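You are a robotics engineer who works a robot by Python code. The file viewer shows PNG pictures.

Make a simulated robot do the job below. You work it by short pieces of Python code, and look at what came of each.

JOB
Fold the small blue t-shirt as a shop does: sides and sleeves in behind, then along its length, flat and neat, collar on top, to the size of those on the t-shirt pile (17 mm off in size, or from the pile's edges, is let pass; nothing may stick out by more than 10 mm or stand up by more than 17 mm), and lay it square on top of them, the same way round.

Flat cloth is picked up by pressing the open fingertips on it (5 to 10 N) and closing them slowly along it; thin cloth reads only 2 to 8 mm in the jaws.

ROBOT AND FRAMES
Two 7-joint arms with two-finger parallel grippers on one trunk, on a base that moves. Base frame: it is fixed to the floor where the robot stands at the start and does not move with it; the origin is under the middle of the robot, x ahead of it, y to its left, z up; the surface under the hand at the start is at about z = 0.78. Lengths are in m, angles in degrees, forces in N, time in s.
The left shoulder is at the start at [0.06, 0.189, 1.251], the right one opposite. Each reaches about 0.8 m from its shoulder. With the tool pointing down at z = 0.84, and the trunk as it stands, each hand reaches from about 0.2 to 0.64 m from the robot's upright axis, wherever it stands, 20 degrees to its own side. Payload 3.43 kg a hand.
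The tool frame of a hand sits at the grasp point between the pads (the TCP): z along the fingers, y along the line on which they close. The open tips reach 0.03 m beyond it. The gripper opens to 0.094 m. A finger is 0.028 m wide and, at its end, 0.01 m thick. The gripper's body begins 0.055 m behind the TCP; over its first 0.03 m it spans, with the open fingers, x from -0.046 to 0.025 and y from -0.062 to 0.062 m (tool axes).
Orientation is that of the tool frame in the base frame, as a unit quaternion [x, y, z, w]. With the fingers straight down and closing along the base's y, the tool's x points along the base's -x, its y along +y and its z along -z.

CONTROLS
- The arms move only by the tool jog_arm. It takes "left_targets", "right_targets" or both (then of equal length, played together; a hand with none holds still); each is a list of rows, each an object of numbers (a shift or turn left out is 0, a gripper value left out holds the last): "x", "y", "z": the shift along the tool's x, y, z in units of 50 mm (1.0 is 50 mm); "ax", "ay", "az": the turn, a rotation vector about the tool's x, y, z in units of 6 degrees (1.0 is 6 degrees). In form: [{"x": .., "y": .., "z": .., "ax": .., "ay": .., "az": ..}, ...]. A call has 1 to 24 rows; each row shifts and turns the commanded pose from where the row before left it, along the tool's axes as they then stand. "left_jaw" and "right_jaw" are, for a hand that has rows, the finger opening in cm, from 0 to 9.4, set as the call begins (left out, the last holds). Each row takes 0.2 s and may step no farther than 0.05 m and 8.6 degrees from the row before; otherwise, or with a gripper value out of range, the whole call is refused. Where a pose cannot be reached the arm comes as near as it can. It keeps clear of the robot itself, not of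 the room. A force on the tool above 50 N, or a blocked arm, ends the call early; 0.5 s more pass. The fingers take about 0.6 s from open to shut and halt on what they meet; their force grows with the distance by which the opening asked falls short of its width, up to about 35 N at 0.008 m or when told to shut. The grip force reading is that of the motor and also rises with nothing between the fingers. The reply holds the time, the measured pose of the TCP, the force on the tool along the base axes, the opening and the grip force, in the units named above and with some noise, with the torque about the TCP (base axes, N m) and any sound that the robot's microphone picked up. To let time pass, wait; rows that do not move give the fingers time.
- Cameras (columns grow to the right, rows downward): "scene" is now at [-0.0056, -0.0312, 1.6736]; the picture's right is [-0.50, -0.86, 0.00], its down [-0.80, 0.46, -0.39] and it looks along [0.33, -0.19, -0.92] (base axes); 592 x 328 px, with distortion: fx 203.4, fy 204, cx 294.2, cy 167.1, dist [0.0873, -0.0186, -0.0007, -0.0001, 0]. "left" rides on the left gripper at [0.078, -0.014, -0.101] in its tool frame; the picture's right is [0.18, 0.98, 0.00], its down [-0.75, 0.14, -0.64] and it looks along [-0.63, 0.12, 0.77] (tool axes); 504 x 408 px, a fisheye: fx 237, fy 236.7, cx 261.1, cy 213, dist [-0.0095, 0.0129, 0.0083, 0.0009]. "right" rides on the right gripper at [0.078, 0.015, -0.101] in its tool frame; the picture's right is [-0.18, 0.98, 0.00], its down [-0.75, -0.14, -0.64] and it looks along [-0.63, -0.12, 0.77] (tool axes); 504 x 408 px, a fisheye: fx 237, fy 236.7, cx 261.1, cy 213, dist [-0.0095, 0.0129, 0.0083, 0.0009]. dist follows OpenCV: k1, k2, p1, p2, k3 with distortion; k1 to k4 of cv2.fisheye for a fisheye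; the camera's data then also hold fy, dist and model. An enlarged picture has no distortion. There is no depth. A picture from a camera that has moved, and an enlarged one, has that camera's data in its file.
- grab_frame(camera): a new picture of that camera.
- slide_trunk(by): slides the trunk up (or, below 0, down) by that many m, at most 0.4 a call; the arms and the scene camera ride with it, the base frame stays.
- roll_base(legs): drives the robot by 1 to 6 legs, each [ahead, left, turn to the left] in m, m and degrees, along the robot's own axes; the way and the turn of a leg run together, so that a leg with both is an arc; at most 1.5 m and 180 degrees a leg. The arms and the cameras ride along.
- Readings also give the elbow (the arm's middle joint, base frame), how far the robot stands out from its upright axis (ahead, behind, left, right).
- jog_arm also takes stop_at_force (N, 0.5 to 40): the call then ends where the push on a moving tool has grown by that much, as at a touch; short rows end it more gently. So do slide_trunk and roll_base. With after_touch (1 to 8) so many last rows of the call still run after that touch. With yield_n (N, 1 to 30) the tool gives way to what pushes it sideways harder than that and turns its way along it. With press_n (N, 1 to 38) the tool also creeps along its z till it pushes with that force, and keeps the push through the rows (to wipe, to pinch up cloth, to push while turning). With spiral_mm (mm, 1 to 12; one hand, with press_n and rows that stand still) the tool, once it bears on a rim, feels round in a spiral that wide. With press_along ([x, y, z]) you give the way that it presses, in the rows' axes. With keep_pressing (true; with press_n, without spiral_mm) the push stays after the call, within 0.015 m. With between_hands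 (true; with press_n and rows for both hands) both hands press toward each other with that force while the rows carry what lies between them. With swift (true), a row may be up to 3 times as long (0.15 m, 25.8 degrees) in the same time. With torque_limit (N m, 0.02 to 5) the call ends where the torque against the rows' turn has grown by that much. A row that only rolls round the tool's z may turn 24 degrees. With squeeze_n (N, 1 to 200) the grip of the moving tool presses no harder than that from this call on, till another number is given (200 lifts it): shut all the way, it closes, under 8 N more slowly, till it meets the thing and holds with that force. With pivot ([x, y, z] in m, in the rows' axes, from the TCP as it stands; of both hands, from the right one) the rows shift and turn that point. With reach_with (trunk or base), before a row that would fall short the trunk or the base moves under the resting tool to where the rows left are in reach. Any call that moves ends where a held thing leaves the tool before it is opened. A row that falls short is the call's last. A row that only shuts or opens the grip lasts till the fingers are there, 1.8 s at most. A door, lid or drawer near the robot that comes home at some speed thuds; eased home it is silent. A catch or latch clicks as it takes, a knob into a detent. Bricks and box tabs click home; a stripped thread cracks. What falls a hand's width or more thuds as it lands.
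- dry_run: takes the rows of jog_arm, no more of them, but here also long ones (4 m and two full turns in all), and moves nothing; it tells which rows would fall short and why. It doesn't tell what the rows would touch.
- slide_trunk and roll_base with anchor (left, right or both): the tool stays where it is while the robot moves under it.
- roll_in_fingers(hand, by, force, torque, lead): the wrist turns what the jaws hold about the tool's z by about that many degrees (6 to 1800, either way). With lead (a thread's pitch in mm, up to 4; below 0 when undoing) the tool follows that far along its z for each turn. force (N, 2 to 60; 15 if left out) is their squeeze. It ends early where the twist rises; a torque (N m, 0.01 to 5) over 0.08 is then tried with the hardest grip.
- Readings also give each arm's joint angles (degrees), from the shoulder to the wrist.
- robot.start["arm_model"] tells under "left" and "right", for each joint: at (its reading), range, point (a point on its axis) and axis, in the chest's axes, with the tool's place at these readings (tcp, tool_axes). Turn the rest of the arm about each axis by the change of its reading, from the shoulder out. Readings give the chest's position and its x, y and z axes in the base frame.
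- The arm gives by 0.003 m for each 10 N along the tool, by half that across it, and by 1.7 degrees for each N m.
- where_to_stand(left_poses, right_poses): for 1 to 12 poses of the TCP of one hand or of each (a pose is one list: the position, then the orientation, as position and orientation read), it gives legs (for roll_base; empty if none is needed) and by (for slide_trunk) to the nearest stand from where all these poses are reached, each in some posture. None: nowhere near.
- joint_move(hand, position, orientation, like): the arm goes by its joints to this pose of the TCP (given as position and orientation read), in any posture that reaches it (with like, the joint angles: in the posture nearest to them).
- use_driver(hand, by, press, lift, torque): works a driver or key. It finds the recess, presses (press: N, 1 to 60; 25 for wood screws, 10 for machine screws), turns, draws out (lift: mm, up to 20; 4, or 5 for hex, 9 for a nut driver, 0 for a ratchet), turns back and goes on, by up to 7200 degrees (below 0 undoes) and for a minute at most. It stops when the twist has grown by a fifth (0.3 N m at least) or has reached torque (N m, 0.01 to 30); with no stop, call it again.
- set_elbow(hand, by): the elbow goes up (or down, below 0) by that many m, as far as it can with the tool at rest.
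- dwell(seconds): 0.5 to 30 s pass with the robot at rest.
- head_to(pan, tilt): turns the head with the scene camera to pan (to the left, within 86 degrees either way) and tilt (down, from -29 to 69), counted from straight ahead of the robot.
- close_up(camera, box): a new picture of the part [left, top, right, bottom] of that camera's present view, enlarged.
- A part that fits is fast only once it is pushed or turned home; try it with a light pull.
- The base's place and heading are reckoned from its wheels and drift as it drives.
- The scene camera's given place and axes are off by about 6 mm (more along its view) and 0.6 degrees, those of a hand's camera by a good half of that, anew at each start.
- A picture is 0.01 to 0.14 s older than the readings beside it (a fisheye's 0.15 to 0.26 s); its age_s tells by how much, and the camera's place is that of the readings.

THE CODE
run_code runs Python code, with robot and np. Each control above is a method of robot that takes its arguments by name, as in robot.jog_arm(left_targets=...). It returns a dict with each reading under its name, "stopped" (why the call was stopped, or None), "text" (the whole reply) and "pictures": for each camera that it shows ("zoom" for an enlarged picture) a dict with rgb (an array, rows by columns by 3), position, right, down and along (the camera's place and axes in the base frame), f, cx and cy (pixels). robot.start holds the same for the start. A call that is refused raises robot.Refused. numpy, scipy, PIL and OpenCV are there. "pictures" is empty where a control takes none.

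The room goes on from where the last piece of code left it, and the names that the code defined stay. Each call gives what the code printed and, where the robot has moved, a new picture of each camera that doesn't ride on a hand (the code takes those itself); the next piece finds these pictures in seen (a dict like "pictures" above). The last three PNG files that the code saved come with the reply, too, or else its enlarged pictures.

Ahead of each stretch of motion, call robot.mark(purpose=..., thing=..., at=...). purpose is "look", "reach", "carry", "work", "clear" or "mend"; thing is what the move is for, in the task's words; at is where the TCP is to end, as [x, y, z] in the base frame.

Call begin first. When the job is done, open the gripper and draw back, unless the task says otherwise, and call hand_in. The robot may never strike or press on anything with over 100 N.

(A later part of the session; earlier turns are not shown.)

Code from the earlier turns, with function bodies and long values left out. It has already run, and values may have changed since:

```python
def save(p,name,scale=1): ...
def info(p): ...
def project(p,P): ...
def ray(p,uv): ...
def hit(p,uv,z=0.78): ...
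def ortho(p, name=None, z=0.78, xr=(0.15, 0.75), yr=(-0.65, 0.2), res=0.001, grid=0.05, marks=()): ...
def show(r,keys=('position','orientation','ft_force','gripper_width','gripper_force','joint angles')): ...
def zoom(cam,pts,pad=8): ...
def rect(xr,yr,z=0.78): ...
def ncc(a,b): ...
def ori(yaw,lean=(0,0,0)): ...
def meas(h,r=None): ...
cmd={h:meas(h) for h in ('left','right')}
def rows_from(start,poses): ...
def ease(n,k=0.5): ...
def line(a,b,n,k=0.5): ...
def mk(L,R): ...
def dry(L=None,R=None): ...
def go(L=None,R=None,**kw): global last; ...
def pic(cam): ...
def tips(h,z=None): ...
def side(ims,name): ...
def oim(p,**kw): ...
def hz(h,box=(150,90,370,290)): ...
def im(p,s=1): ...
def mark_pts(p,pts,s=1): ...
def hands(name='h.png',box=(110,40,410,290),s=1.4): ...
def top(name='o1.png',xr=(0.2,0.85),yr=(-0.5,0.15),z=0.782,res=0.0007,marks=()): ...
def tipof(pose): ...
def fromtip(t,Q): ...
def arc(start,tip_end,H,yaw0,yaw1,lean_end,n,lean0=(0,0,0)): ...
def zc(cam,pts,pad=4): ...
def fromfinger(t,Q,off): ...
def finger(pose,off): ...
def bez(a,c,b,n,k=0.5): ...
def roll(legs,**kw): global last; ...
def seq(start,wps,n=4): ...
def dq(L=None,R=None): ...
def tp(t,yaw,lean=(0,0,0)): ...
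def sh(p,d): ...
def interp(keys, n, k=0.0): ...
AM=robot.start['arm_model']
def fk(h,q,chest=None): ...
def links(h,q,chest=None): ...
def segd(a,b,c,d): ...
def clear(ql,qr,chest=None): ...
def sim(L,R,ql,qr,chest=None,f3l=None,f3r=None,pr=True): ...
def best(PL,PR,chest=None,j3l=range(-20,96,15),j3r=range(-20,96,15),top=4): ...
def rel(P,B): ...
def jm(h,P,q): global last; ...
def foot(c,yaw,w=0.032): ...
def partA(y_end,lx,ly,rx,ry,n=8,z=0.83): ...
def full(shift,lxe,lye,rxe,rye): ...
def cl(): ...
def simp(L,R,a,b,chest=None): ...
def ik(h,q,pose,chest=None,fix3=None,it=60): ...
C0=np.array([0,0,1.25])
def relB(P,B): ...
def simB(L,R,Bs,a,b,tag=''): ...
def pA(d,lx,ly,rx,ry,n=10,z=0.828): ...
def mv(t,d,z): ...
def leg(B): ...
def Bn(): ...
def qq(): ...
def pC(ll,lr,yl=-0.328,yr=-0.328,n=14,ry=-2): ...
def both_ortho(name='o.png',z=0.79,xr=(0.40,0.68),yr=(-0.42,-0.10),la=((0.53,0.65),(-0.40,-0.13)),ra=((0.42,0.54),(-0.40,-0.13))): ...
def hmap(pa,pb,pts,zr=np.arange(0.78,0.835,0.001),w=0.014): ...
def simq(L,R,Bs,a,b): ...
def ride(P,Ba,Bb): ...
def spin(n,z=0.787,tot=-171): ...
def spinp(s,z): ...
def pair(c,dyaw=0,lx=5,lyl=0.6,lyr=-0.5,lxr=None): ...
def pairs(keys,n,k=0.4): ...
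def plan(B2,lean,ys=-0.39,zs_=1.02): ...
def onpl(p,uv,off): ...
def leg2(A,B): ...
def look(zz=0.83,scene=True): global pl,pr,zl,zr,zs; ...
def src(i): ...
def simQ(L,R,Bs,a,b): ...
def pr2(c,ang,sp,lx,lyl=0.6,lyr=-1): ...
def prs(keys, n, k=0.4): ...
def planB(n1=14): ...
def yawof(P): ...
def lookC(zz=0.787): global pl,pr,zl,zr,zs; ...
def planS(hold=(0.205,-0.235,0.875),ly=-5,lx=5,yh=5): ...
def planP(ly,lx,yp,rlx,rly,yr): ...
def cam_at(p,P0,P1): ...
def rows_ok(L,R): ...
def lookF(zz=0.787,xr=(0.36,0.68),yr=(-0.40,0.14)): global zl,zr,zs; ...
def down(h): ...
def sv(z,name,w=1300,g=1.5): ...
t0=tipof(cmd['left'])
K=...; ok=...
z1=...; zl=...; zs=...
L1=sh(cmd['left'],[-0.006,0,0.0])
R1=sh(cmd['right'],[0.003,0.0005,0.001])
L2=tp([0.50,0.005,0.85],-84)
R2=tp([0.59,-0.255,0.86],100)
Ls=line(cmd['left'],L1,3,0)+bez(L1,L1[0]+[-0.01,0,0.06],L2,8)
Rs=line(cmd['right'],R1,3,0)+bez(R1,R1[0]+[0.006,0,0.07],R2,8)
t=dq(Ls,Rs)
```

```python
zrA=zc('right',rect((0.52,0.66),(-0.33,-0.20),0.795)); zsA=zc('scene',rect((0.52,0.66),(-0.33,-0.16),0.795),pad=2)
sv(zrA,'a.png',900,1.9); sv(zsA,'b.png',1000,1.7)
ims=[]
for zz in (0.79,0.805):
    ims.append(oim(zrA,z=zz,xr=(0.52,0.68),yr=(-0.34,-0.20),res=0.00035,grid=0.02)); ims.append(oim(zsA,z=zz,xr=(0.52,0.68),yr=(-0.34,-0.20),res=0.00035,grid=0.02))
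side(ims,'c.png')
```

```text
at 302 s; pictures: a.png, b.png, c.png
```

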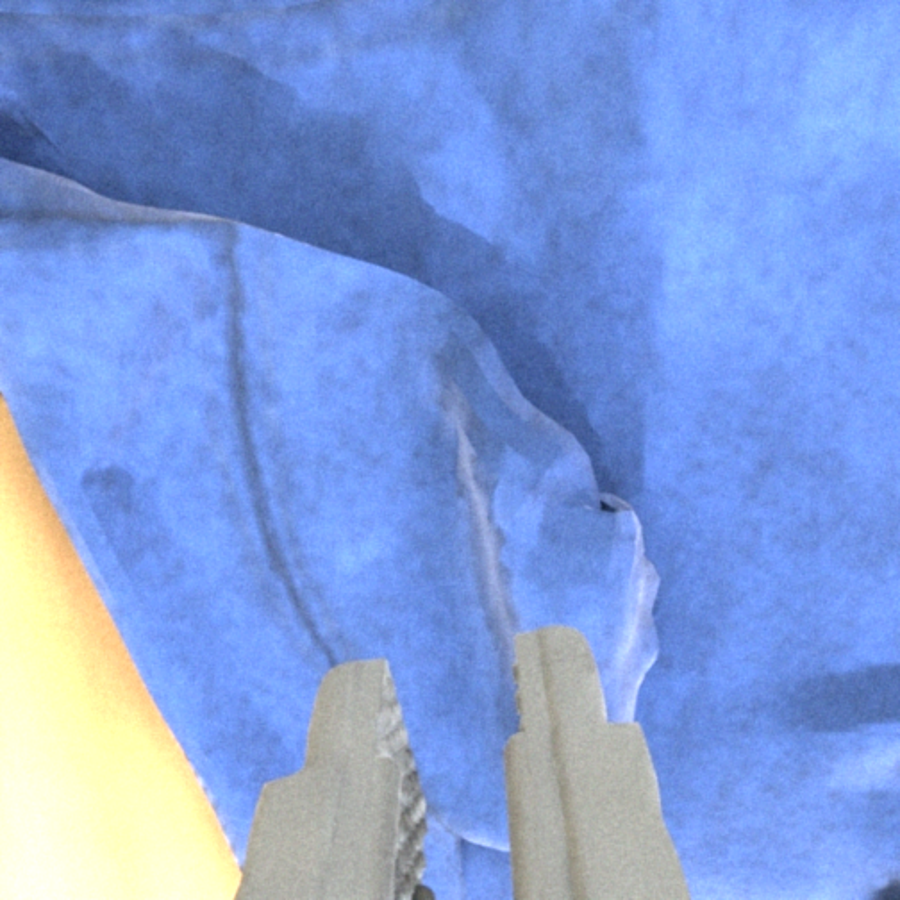

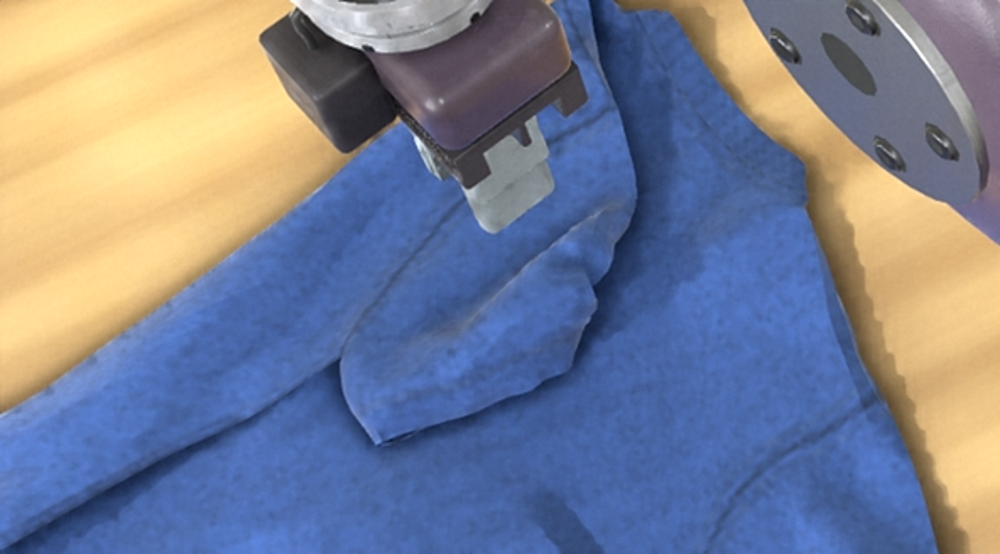

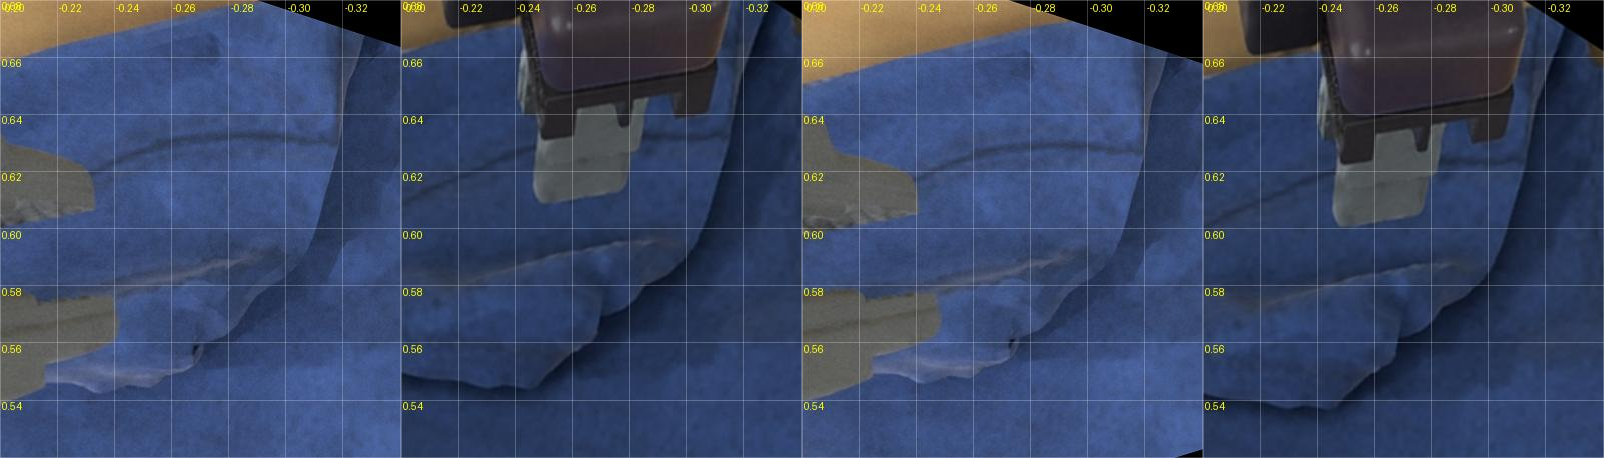

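```python
cmd['right']=meas('right')
G=tp([0.583,-0.256,0.788],101)
Rs=line(cmd['right'],G,6,0.7)+[G]*2
t=dq(None,Rs); print(t)
robot.mark(purpose='mend',thing='small blue t-shirt: smooth the far sleeve',at=[float(v) for v in G[0]])
go(None,Rs,right_jaw=2.5)
z1=robot.close_up(camera='right',box=[150,50,390,270])['pictures']['zoom']; sv(z1,'a.png',900,1.7)
```

```text
every row is in reach
clock: 303.7
stopped: None clock 303.7 base [0.1326, -0.1604, -2.7] chest [0.1353, -0.1614, 1.2452]
left position=[0.4996, 0.0053, 0.8799] orientation=[0.669, 0.743, -0.001, 0.004] ft_force=[0.1, -0.4, 0.2] gripper_width=0.0157 gripper_force=0.1 joint angles=[-0.9, 38.5, 43.9, 97.5, -52.9, -0.4, -27.7]
right position=[0.5836, -0.2556, 0.8175] orientation=[0.771, -0.637, 0.0, 0.001] ft_force=[0.0, -0.2, 0.2] gripper_width=0.0246 gripper_force=0.0 joint angles=[-16.4, 69.8, 15.9, 80.3, -0.5, 14.0, -86.6]
at 304 s; pictures: scene, a.png
```

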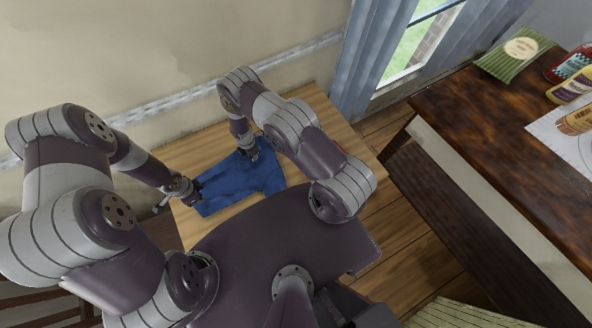

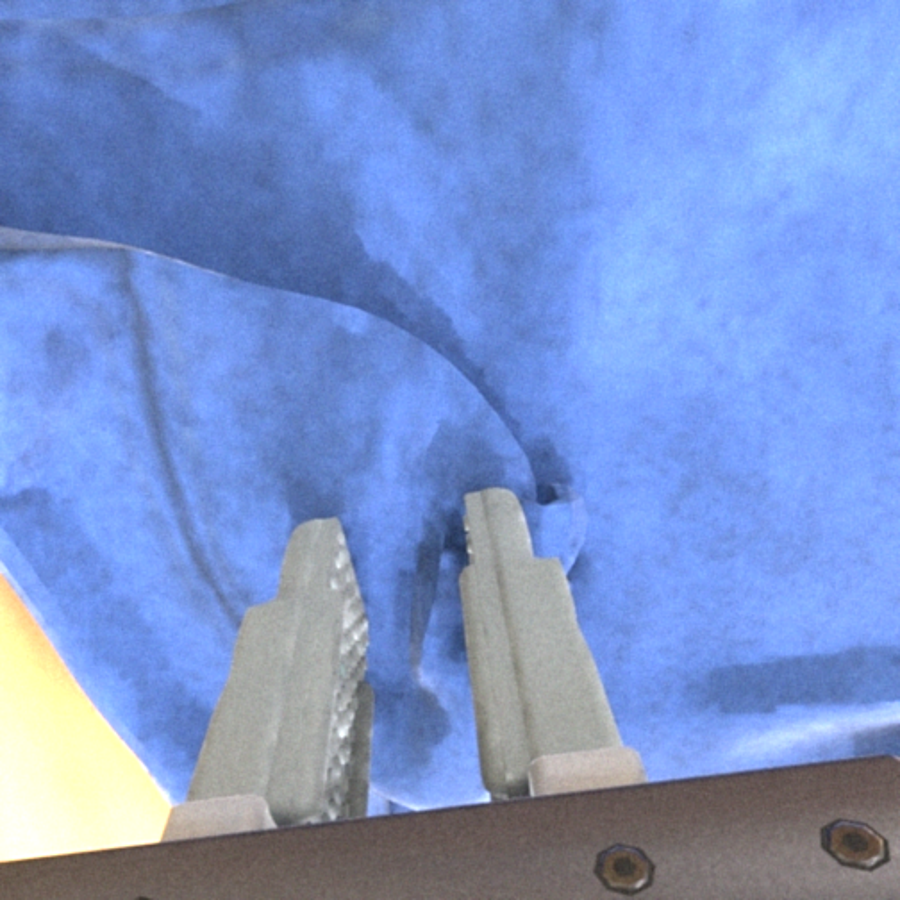

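```python
G2=sh(cmd['right'],[0,0,-0.0022])
go(None,[G2]*4,right_jaw=4.8)
R2=tp([0.585,-0.262,0.85],90)
go(None,line(G2,R2,4,0.6))
zrA=zc('right',rect((0.52,0.68),(-0.35,-0.20),0.795)); zsA=zc('scene',rect((0.52,0.68),(-0.35,-0.16),0.795),pad=2)
sv(zrA,'a.png',900,1.9); sv(zsA,'b.png',1000,1.7)
```

```text
clock: 304.6
stopped: None clock 304.6 base [0.1326, -0.1604, -2.7] chest [0.1354, -0.1614, 1.2452]
left position=[0.4996, 0.0053, 0.8799] orientation=[0.669, 0.743, -0.002, 0.003] ft_force=[0.2, -0.6, 0.2] gripper_width=0.0157 gripper_force=0.1 joint angles=[-0.9, 38.5, 43.9, 97.5, -52.9, -0.4, -27.7]
right position=[0.5836, -0.2563, 0.8158] orientation=[0.771, -0.637, 0.0, 0.002] ft_force=[1.1, -0.7, 1.0] gripper_width=0.0476 gripper_force=0.1 joint angles=[-16.3, 70.1, 15.9, 80.0, -0.5, 14.0, -86.7]
clock: 305.8
stopped: None clock 305.8 base [0.1326, -0.1604, -2.7] chest [0.1352, -0.1615, 1.2451]
left position=[0.4994, 0.0052, 0.8799] orientation=[0.669, 0.743, -0.002, 0.003] ft_force=[0.2, -0.3, 0.1] gripper_width=0.0157 gripper_force=0.0 joint angles=[-0.9, 38.6, 43.8, 97.5, -52.9, -0.4, -27.7]
right position=[0.585, -0.2622, 0.8797] orientation=[-0.706, 0.708, -0.001, 0.001] ft_force=[0.4, -0.4, -0.5] gripper_width=0.0476 gripper_force=0.1 joint angles=[-15.4, 58.8, 16.3, 88.4, -0.2, 16.4, -76.9]
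at 306 s; pictures: scene, a.png, b.png
```

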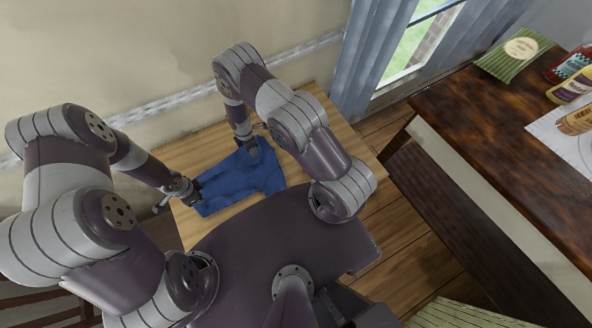

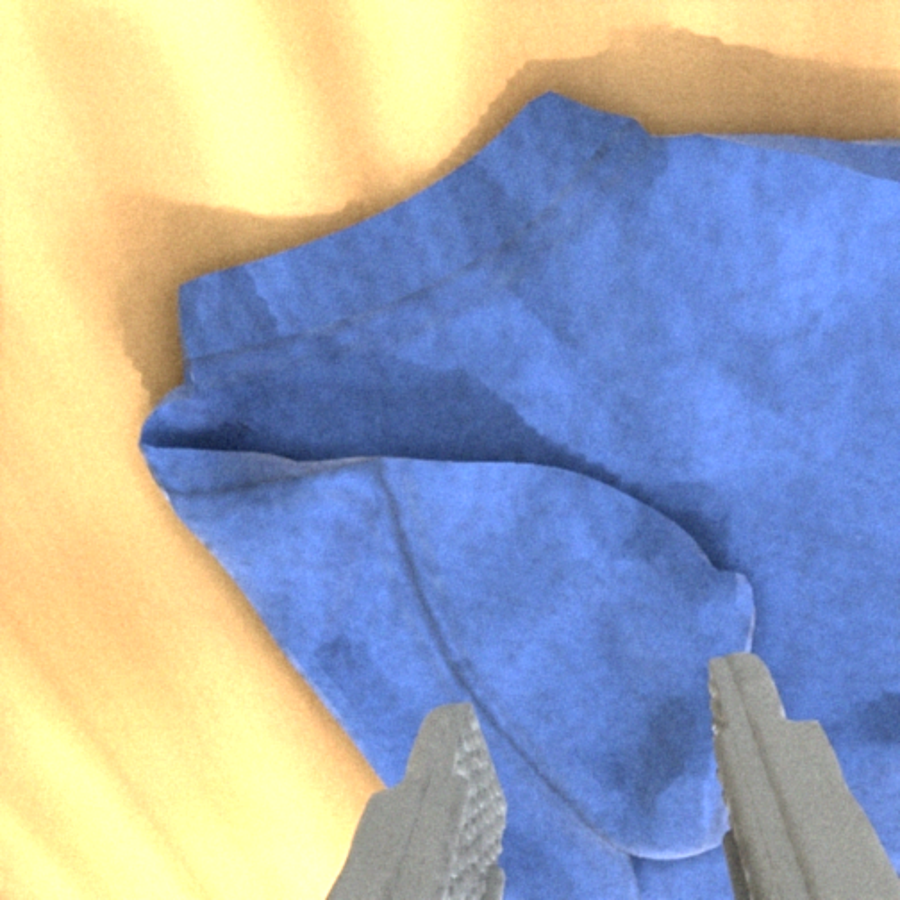

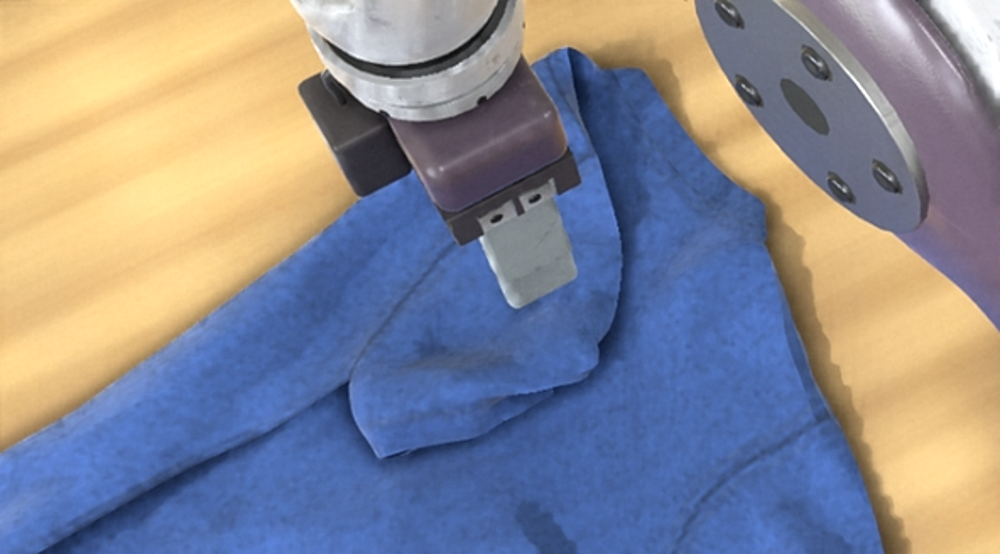

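```python
for h in cmd: cmd[h]=meas(h)
B0=Bn(); B1=B0.copy(); B1[0]=-0.075; B1[1]=-0.155
Bs=[B0+(B1-B0)*t for t in np.linspace(0.1,1,10)]
a,b,c,e,m=simQ([cmd['left']]*10,[ride(cmd['right'],B0,B) for B in Bs],Bs,*qq()); print(a.round(0),b.round(0),c,e,m)
Lg=tp([0.50,0.0,0.787],-90)
print(simQ(line(cmd['left'],Lg,5),[ride(cmd['right'],B0,B1)]*5,B1,a,b))
if e<0.002:
    robot.mark(purpose='reach',thing='small blue t-shirt: near sleeve and hem corner',at=[0.37,-0.255,0.88])
    roll([leg([B1[0]-0.003,B1[1],-2.7])],anchor='left')
    zl=zc('left',rect((0.43,0.60),(-0.05,0.09))); zr=zc('right',rect((0.32,0.48),(-0.34,-0.20))); zs=zc('scene',rect((0.30,0.72),(-0.40,0.14)))
    side([oim(zl,z=0.79,xr=(0.42,0.64),yr=(-0.10,0.10),res=0.0004,grid=0.02),oim(zr,z=0.784,xr=(0.30,0.52),yr=(-0.38,-0.16),res=0.0004,grid=0.02)],'a.png')
    ortho(zs,'c.png',z=0.787,xr=(0.30,0.72),yr=(-0.40,0.14),res=0.0004,grid=0.02)
```

```text
[   2.   69.   -7.   83. -164.  -27.   82.] [-15.  59.  16.  88.   0.  17. -77.] 152 0.0657 0
(array([   1.72660925,   78.31545833,   -7.22715493,   75.47654829, -164.        ,  -25.60453838,   76.94635968]), array([-15.40073221,  59.25738732,  16.15796268,  87.88911781,   0.06083381,  16.6043019 , -77.2000745 ]), 168, 0.0657, 0)
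at 306 s; pictures: none, as the robot has not moved
```

```python
for dx in (0.15,0.18,0.21):
    Lx=sh(cmd['left'],[dx,0,0]); Ly=sh(cmd['left'],[dx,0,-0.065])
    print(dx,dq(line(cmd['left'],Lx,10,0)+line(Lx,Ly,3,0),None))
print(AM['left']['range'])
```

```text
0.15 every row is in reach
0.18 every row is in reach
0.21 every row is in reach
[[-129.0, 129.0], [-18.0, 155.0], [-26.0, 95.0], [2.0, 147.0], [-164.0, 164.0], [-115.0, 55.0], [-172.0, 172.0]]
at 306 s; pictures: scene
```

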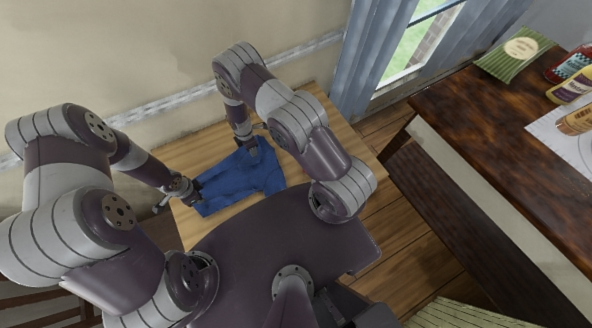

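```python
robot.mark(purpose='reach',thing='small blue t-shirt: near sleeve and hem corner',at=[0.375,-0.255,0.88])
roll([leg([-0.075,-0.153,-2.7])],anchor='left')
def lookN():
    global zl,zr,zs
    zl=zc('left',rect((0.43,0.60),(-0.05,0.09))); zr=zc('right',rect((0.32,0.48),(-0.34,-0.20))); zs=zc('scene',rect((0.30,0.72),(-0.40,0.14)))
    side([oim(zl,z=0.79,xr=(0.42,0.64),yr=(-0.10,0.10),res=0.0004,grid=0.02),oim(zr,z=0.784,xr=(0.30,0.52),yr=(-0.38,-0.16),res=0.0004,grid=0.02)],'a.png')
    ortho(zs,'c.png',z=0.787,xr=(0.30,0.72),yr=(-0.40,0.14),res=0.0004,grid=0.02)
lookN()
```

```text
clock: 307.7
stopped: None clock 307.7 base [0.0994, -0.16, -2.5] chest [0.1034, -0.1598, 1.2449]
left position=[0.499, 0.0061, 0.88] orientation=[0.669, 0.743, -0.002, 0.003] ft_force=[0.0, -0.6, -0.2] gripper_width=0.0157 gripper_force=0.1 joint angles=[-0.7, 55.7, 14.3, 109.9, -53.6, -0.4, -27.2]
right position=[0.5532, -0.2609, 0.8793] orientation=[-0.706, 0.708, 0.0, 0.0] ft_force=[-0.3, -0.7, -0.2] gripper_width=0.0476 gripper_force=0.1 joint angles=[-15.4, 58.8, 16.3, 88.3, -0.2, 16.4, -76.9]
at 308 s; pictures: scene, a.png, c.png
```

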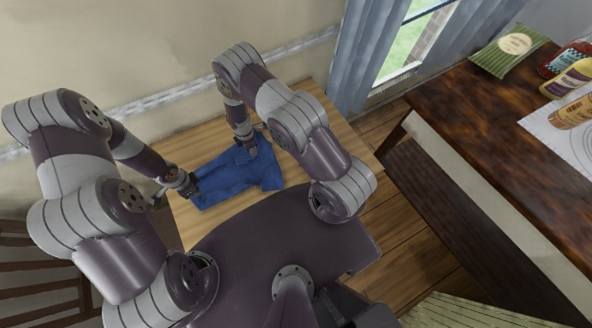

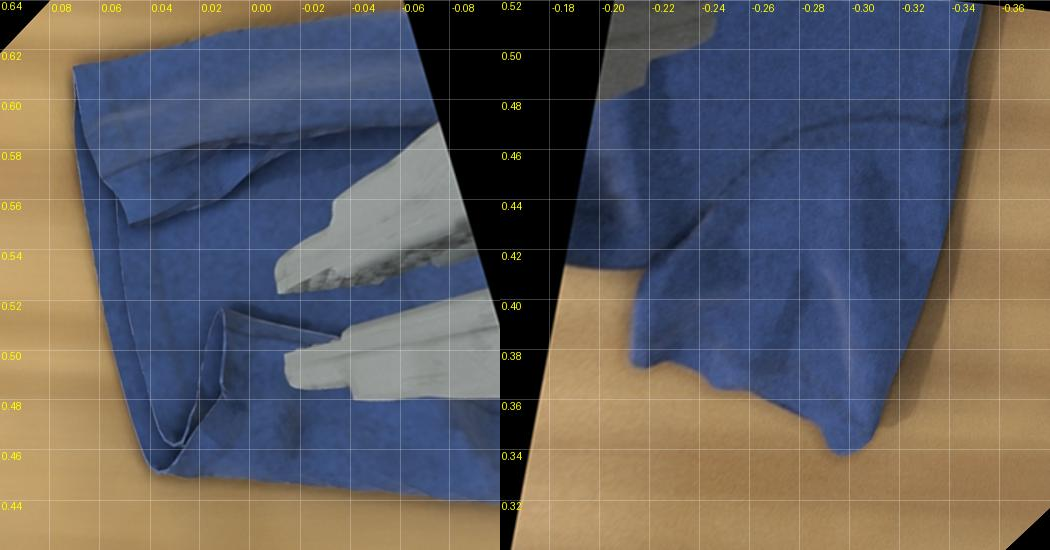

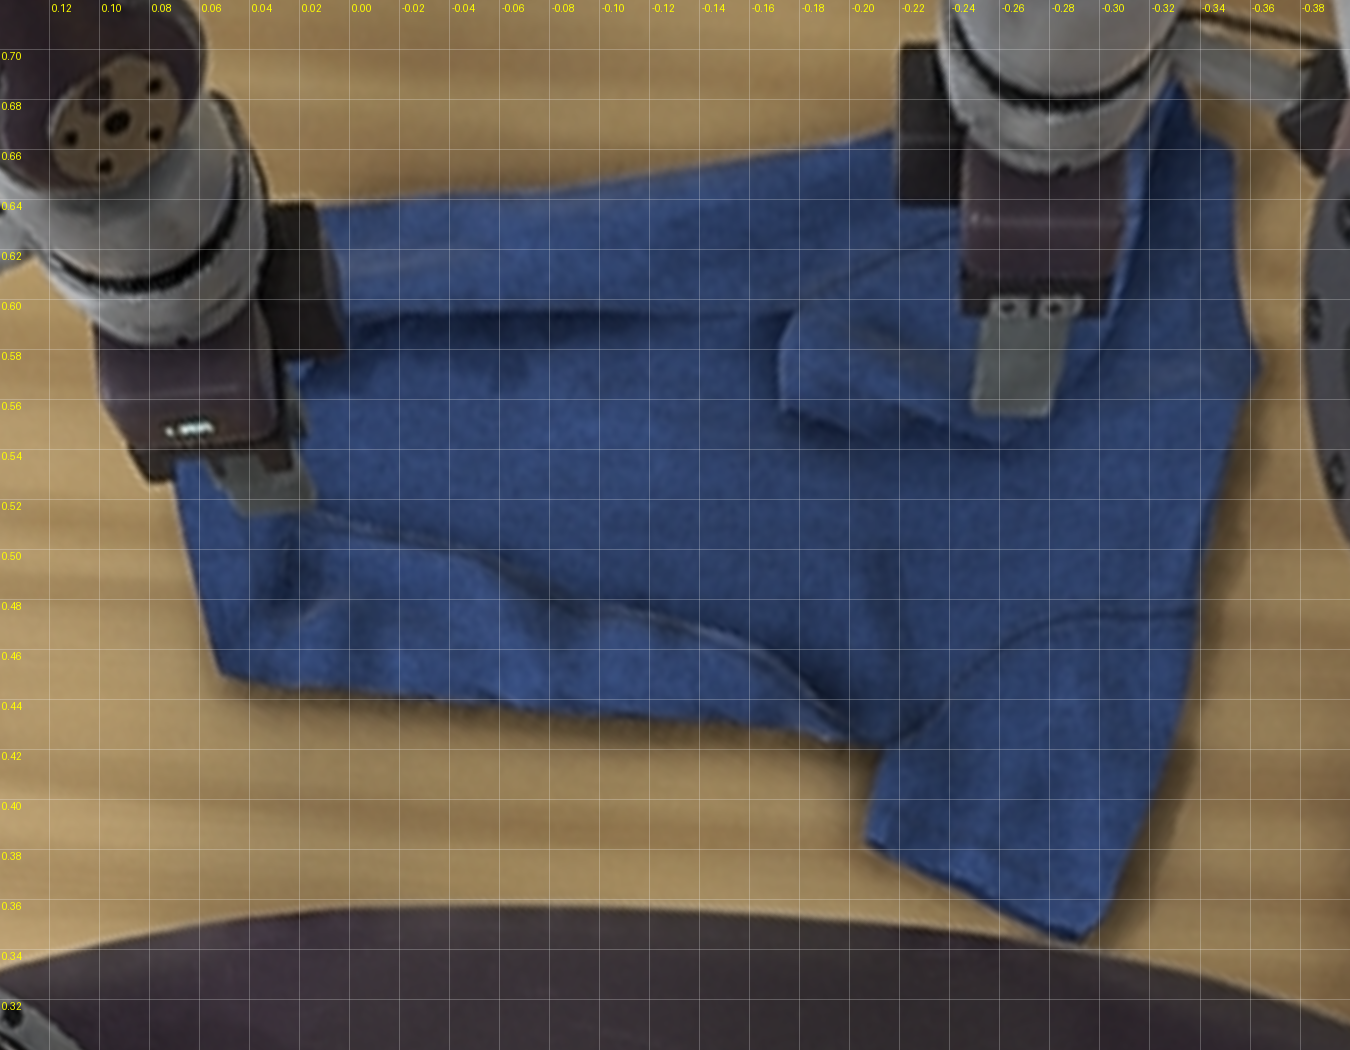

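```python
for h in cmd: cmd[h]=meas(h)
H=tp([0.498,-0.008,0.825],-100)
q,e=ik('left',[-1,50,25,103,0,0,-70],relB(H,Bn()),C0); print(q.round(1),e)
robot.mark(purpose='reach',thing='small blue t-shirt: near sleeve and hem corner',at=[0.498,-0.008,0.817])
last=robot.joint_move(hand='left',position=[float(v) for v in H[0]],orientation=[float(v) for v in H[1].as_quat()],like=[float(v) for v in q]); show(last)
for h in cmd: cmd[h]=meas(h)
GL=tp([0.498,-0.008,0.7875],-100); GR=tp([0.370,-0.271,0.80],66)
Rs=bez(cmd['right'],[0.385,-0.27,0.89],GR,10); Ls=line(cmd['left'],GL,10,0.8)
t=dq(Ls,Rs); print(t)
if 'every row' in t:
    go(Ls,Rs,left_jaw=2.8,right_jaw=3.2)
    z1=robot.close_up(camera='left',box=[170,70,370,250])['pictures']['zoom']; z2=robot.close_up(camera='right',box=[150,50,390,270])['pictures']['zoom']
    sv(z1,'a.png',900,1.4); sv(z2,'b.png',900,1.6)
```

```text
[ -3.6  56.2  22.7 100.9 -11.6   0.2 -82.3] 7.729745768710466e-05
stopped: None clock 309.2 base [0.0995, -0.16, -2.5] chest [0.1035, -0.1598, 1.2449]
left position=[0.4984, -0.0077, 0.8554] orientation=[0.765, 0.644, -0.001, -0.001] ft_force=[-0.1, -0.1, 0.5] gripper_width=0.0157 gripper_force=0.1 joint angles=[-3.3, 56.6, 21.3, 102.2, -59.9, 0.0, -34.1]
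right position=[0.5532, -0.2609, 0.8793] orientation=[-0.706, 0.708, 0.0, 0.0] ft_force=[-0.1, -0.6, -0.1] gripper_width=0.0476 gripper_force=0.1 joint angles=[-15.4, 58.8, 16.3, 88.3, -0.2, 16.4, -76.9]
every row is in reach
clock: 311.7
stopped: None clock 311.7 base [0.0995, -0.16, -2.5] chest [0.1031, -0.1599, 1.2449]
left position=[0.4979, -0.008, 0.8174] orientation=[0.768, 0.641, -0.001, 0.002] ft_force=[0.0, -0.4, 0.4] gripper_width=0.0275 gripper_force=0.1 joint angles=[-3.2, 58.4, 31.7, 89.9, -60.0, -0.3, -34.5]
right position=[0.3692, -0.2717, 0.8298] orientation=[-0.546, 0.838, -0.002, -0.002] ft_force=[0.0, -0.2, -0.2] gripper_width=0.0316 gripper_force=0.1 joint angles=[-23.1, 53.7, 37.3, 108.2, 0.8, -19.2, -46.4]
at 312 s; pictures: scene, a.png, b.png
```

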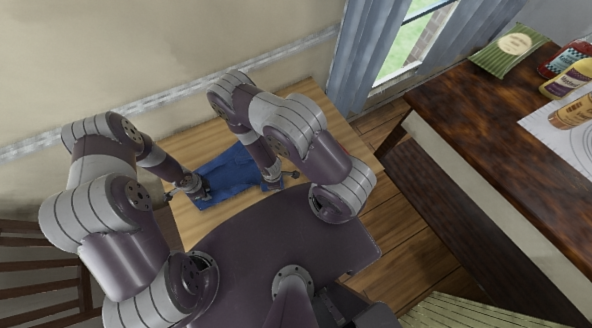

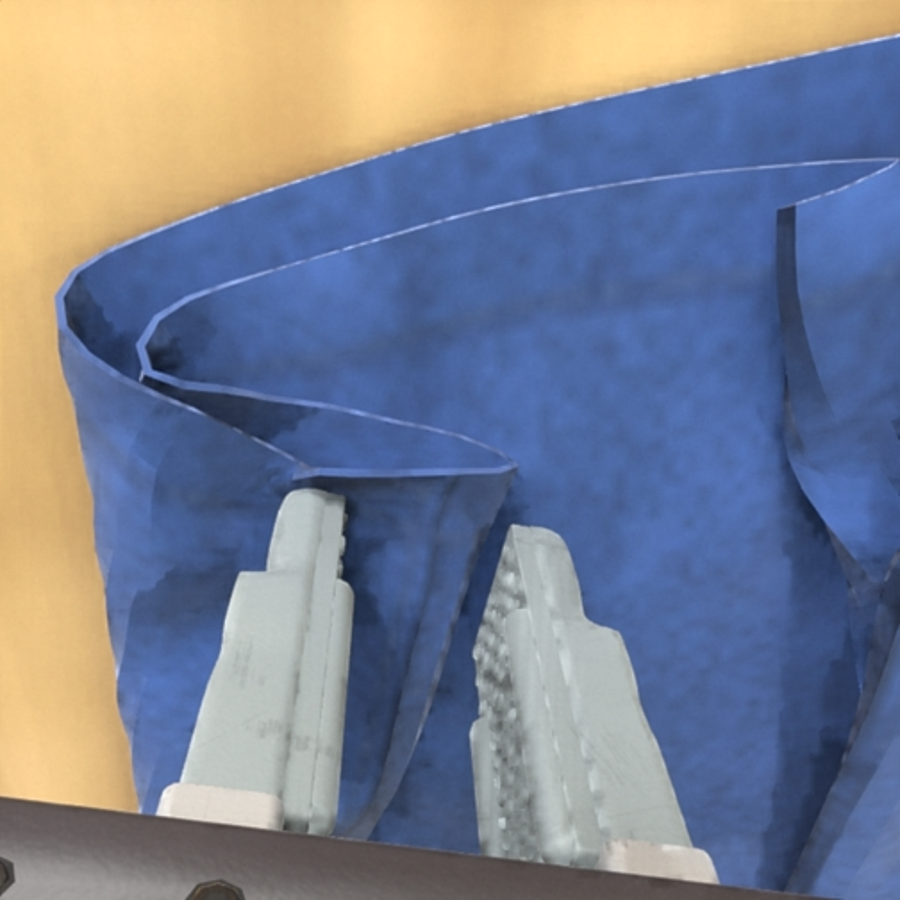

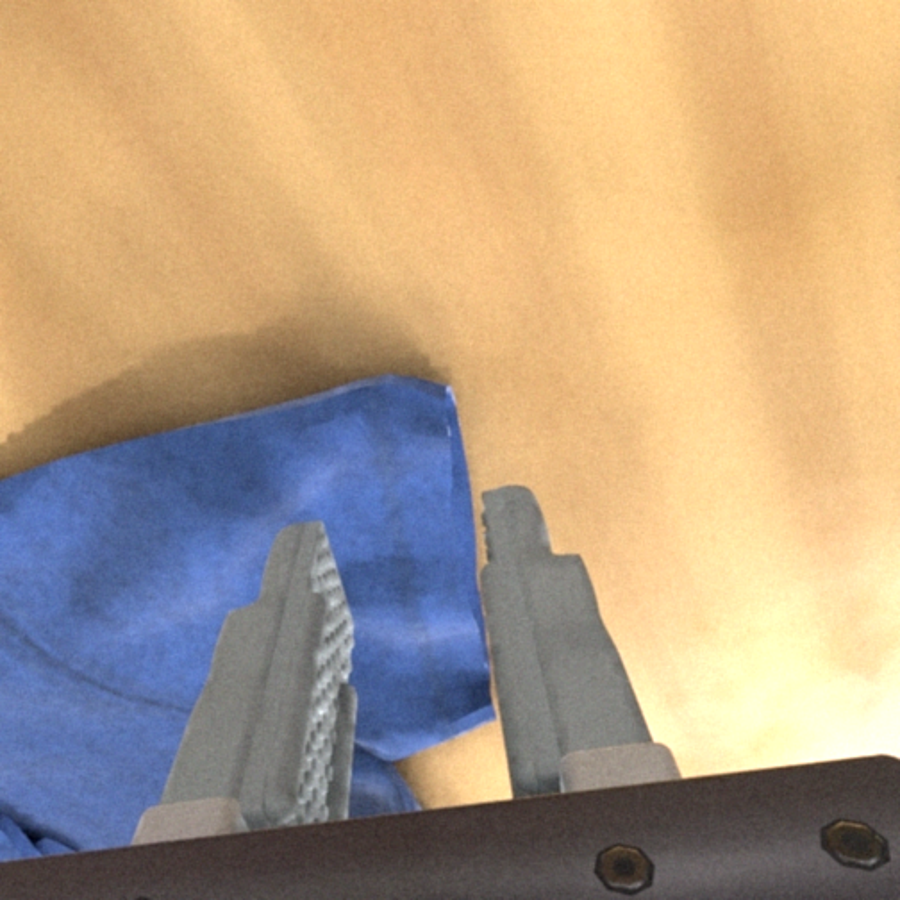

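```python
for h in cmd: cmd[h]=meas(h)
GL=sh(cmd['left'],[-0.001,0,-0.0008]); GR=tp([0.3735,-0.2728,0.7865],66)
go([GL]*6,line(cmd['right'],GR,4)+[GR]*2,left_jaw=0,right_jaw=3.2,squeeze_n=7)
go(None,[cmd['right']]*6,press_n=6)
if last['right_ft_force'][2]>3.5:
    go(None,[cmd['right']]*6,press_n=7,right_jaw=0,squeeze_n=7)
z1=robot.close_up(camera='left',box=[170,70,370,250])['pictures']['zoom']; z2=robot.close_up(camera='right',box=[150,50,390,270])['pictures']['zoom']
sv(z1,'a.png',900,1.4); sv(z2,'b.png',900,1.6)
```

```text
clock: 313.6
stopped: None clock 313.6 base [0.0995, -0.16, -2.5] chest [0.103, -0.1599, 1.245]
left position=[0.4976, -0.0083, 0.8166] orientation=[0.768, 0.641, -0.001, 0.0] ft_force=[-0.4, -0.5, 0.6] gripper_width=0.0023 gripper_force=26.3 joint angles=[-3.4, 58.7, 31.3, 90.1, -59.8, -0.1, -34.6]
right position=[0.3741, -0.2727, 0.8168] orientation=[-0.546, 0.838, 0.0, 0.002] ft_force=[0.0, -0.3, -0.3] gripper_width=0.0316 gripper_force=0.0 joint angles=[-22.2, 56.2, 37.3, 105.6, -0.2, -19.4, -46.5]
clock: 315.3
stopped: None clock 315.3 base [0.0994, -0.16, -2.5] chest [0.1023, -0.1596, 1.2454]
left position=[0.4971, -0.0079, 0.8165] orientation=[0.768, 0.641, 0.0, 0.004] ft_force=[-0.4, -0.7, 0.4] gripper_width=0.0026 gripper_force=8.0 joint angles=[-3.2, 57.8, 33.2, 88.9, -59.9, -0.4, -34.7]
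right position=[0.374, -0.2725, 0.81] orientation=[-0.546, 0.838, -0.001, 0.003] ft_force=[-1.0, -0.2, 7.2] gripper_width=0.0316 gripper_force=0.1 joint angles=[-22.3, 57.6, 37.4, 104.3, 0.2, -19.7, -46.7]
clock: 318.2
stopped: None clock 318.2 base [0.0995, -0.16, -2.5] chest [0.1024, -0.1597, 1.2454]
left position=[0.4971, -0.008, 0.8167] orientation=[0.768, 0.641, -0.001, 0.003] ft_force=[-0.2, -0.3, 0.3] gripper_width=0.0026 gripper_force=8.5 joint angles=[-3.2, 57.7, 33.3, 88.9, -59.9, -0.4, -34.7]
right position=[0.3746, -0.272, 0.8101] orientation=[-0.544, 0.839, -0.002, 0.005] ft_force=[0.9, -0.7, 7.3] gripper_width=0.0046 gripper_force=7.8 joint angles=[-22.4, 57.5, 37.5, 104.2, 0.2, -19.9, -46.2]
at 318 s; pictures: scene, a.png, b.png
```

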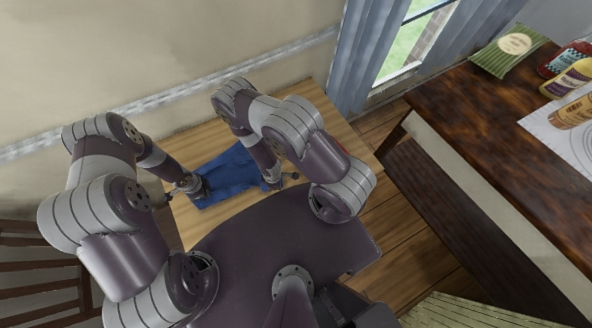

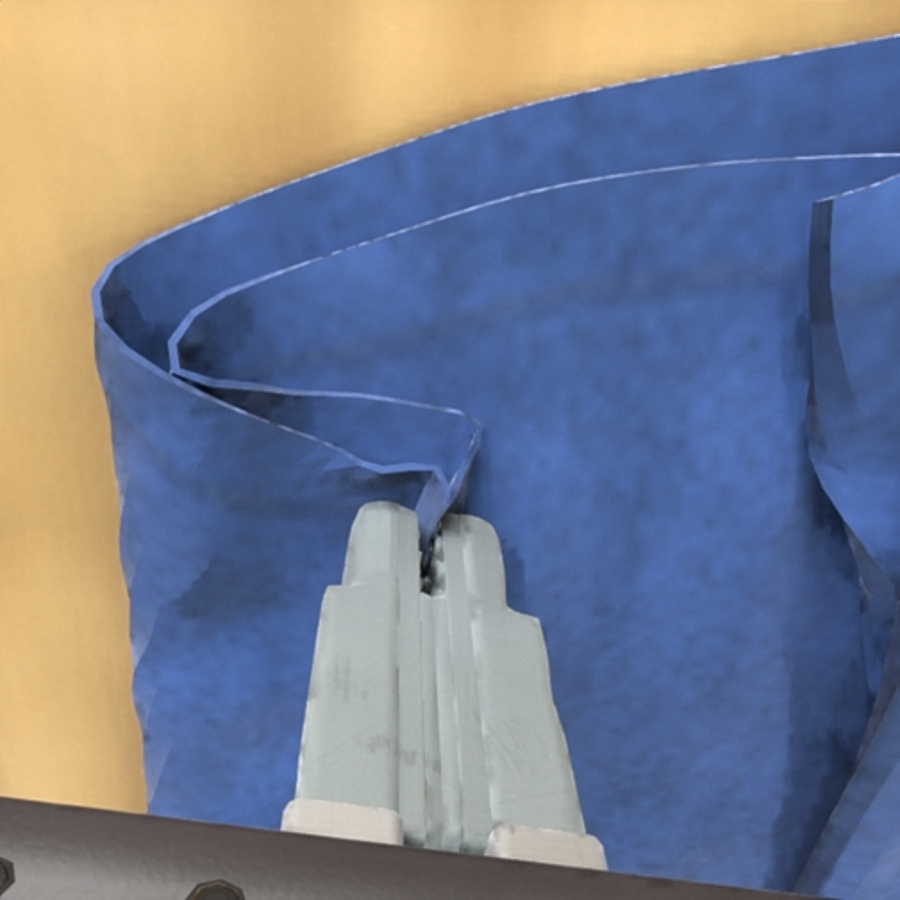

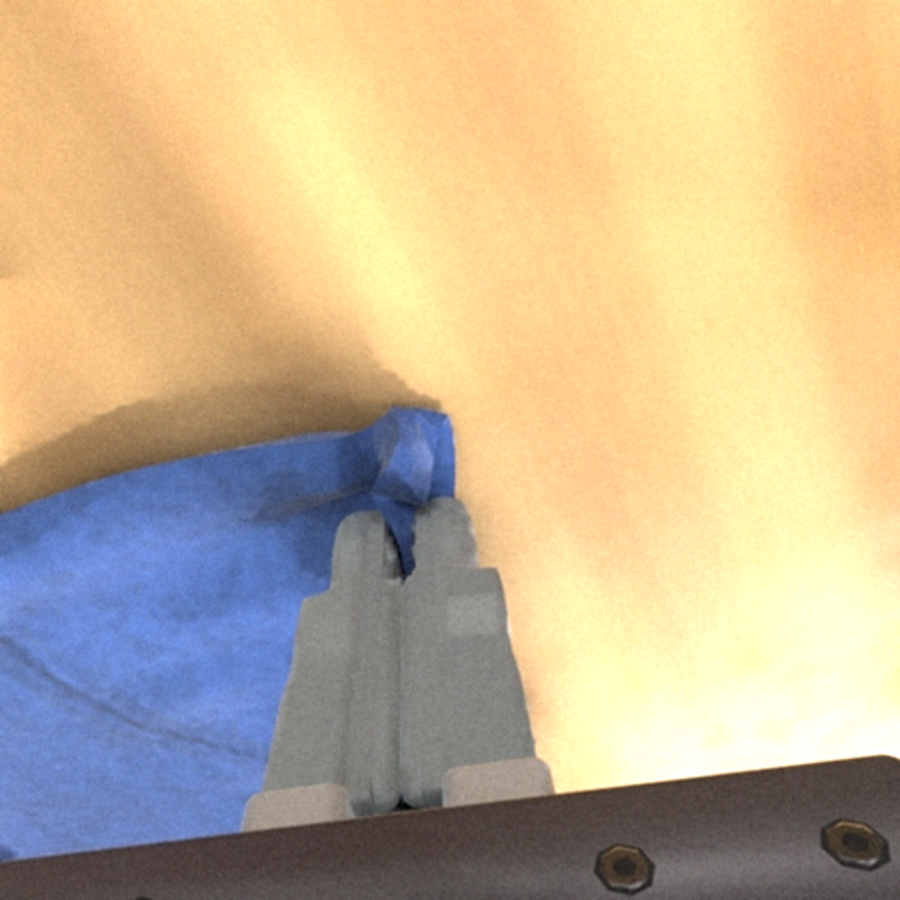

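```python
for h in cmd: cmd[h]=meas(h)
tl=tipof(cmd['left']); tr=tipof(cmd['right'])
KL=[[0,*tl,-100,0,0],[0.15,0.492,-0.007,0.808,-98,0,0],[0.4,0.455,0.001,0.836,-92,0,0],[0.7,0.400,0.007,0.828,-87,0,0],[1,0.358,0.007,0.82,-86,0,0]]
KR=[[0,*tr,66,0,0],[0.2,0.376,-0.272,0.795,66,0,0],[0.5,0.378,-0.271,0.818,65,0,0],[0.7,0.362,-0.271,0.826,63,0,0],[1,0.317,-0.272,0.83,60,0,0]]
Ls=interp(KL,16,0.3); Rs=interp(KR,16,0.3)
print(dq(Ls,Rs))
a,b,c,e,m=simQ(Ls,Rs,Bn(),*qq()); print(a.round(0),b.round(0),c,e,m)
B1=np.array([-0.087,-0.12,-2.5,Bn()[3]])
L1=ride(Ls[-1],Bn(),B1); R1=ride(Rs[-1],Bn(),B1); print(tipof(L1),tipof(R1))
FL=arc(L1,(0.305,0.052,0.797),0.035,-86,-86,(0,30,0),20)
FR=arc(R1,(0.385,-0.215,0.803),0.075,60,122,(-0.5*38,0.87*38,0),20)
a,b,c,e,m=simQ(FL,FR,B1,a,b); print(a.round(0),b.round(0),c,e,m)
```

```text
every row is in reach
[ -4.  10.  95.  78.   0.  -4. -80.] [-28.  47.  42. 118.  -0. -27. -34.] 106 0.0017 0
[0.1686 0.0467 0.82  ] [ 0.1276 -0.2323  0.83  ]
[  -1.   72.   -7.  106. -164.  -38.   85.] [-19.  82. -17.  87. -10.  55. -98.] 107 0.1591 0
at 318 s; pictures: scene
```

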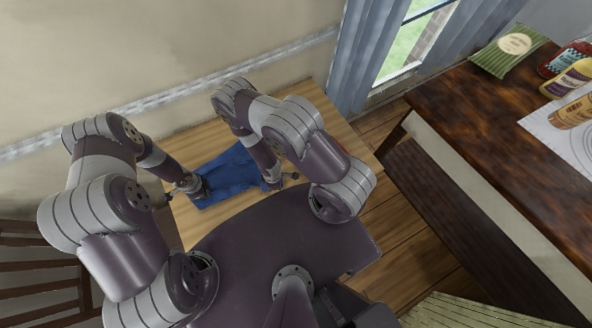

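```python
robot.mark(purpose='carry',thing='small blue t-shirt: draw it in line with the pile',at=[0.128,-0.232,0.86])
go(Ls,Rs,squeeze_n=20)
if not last['stopped'] and np.linalg.norm(meas('left')[0]-Ls[-1][0])<0.01 and min(last['left_gripper_width'],last['right_gripper_width'])>0.0012:
    roll([leg([-0.09,-0.12,-2.5])])
zs=zc('scene',rect((0.14,0.56),(-0.48,0.14)))
ortho(zs,'c.png',z=0.787,xr=(0.14,0.56),yr=(-0.48,0.14),res=0.00045,grid=0.02)
side([im(pic('left'),1.5),im(pic('right'),1.5)],'b.png')
```

```text
clock: 323.4
stopped: None clock 323.4 base [0.0995, -0.16, -2.5] chest [0.1017, -0.1601, 1.2428]
left position=[0.3572, 0.0061, 0.8516] orientation=[0.681, 0.732, 0.003, -0.001] ft_force=[0.0, -0.5, -0.1] gripper_width=0.0023 gripper_force=19.9 joint angles=[-3.7, 15.4, 86.3, 86.1, 2.2, -8.0, -81.8]
right position=[0.3164, -0.273, 0.8587] orientation=[-0.501, 0.866, 0.003, -0.004] ft_force=[0.1, -0.1, -0.4] gripper_width=0.0035 gripper_force=21.9 joint angles=[-27.8, 46.9, 41.7, 118.5, -0.8, -26.8, -34.1]
clock: 325.2
stopped: None clock 325.2 base [-0.0947, -0.1207, -2.1] chest [-0.0891, -0.1201, 1.2426]
left position=[0.1651, 0.0468, 0.85] orientation=[0.68, 0.733, 0.001, -0.003] ft_force=[0.4, -1.0, 0.2] gripper_width=0.0023 gripper_force=20.3 joint angles=[-3.8, 15.7, 86.2, 85.8, 2.0, -7.9, -81.5]
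right position=[0.1253, -0.2322, 0.8579] orientation=[-0.502, 0.865, 0.004, -0.005] ft_force=[0.0, -0.6, -0.3] gripper_width=0.0035 gripper_force=21.7 joint angles=[-27.7, 46.9, 41.7, 118.5, -0.8, -26.6, -34.2]
at 326 s; pictures: scene, c.png, b.png
```

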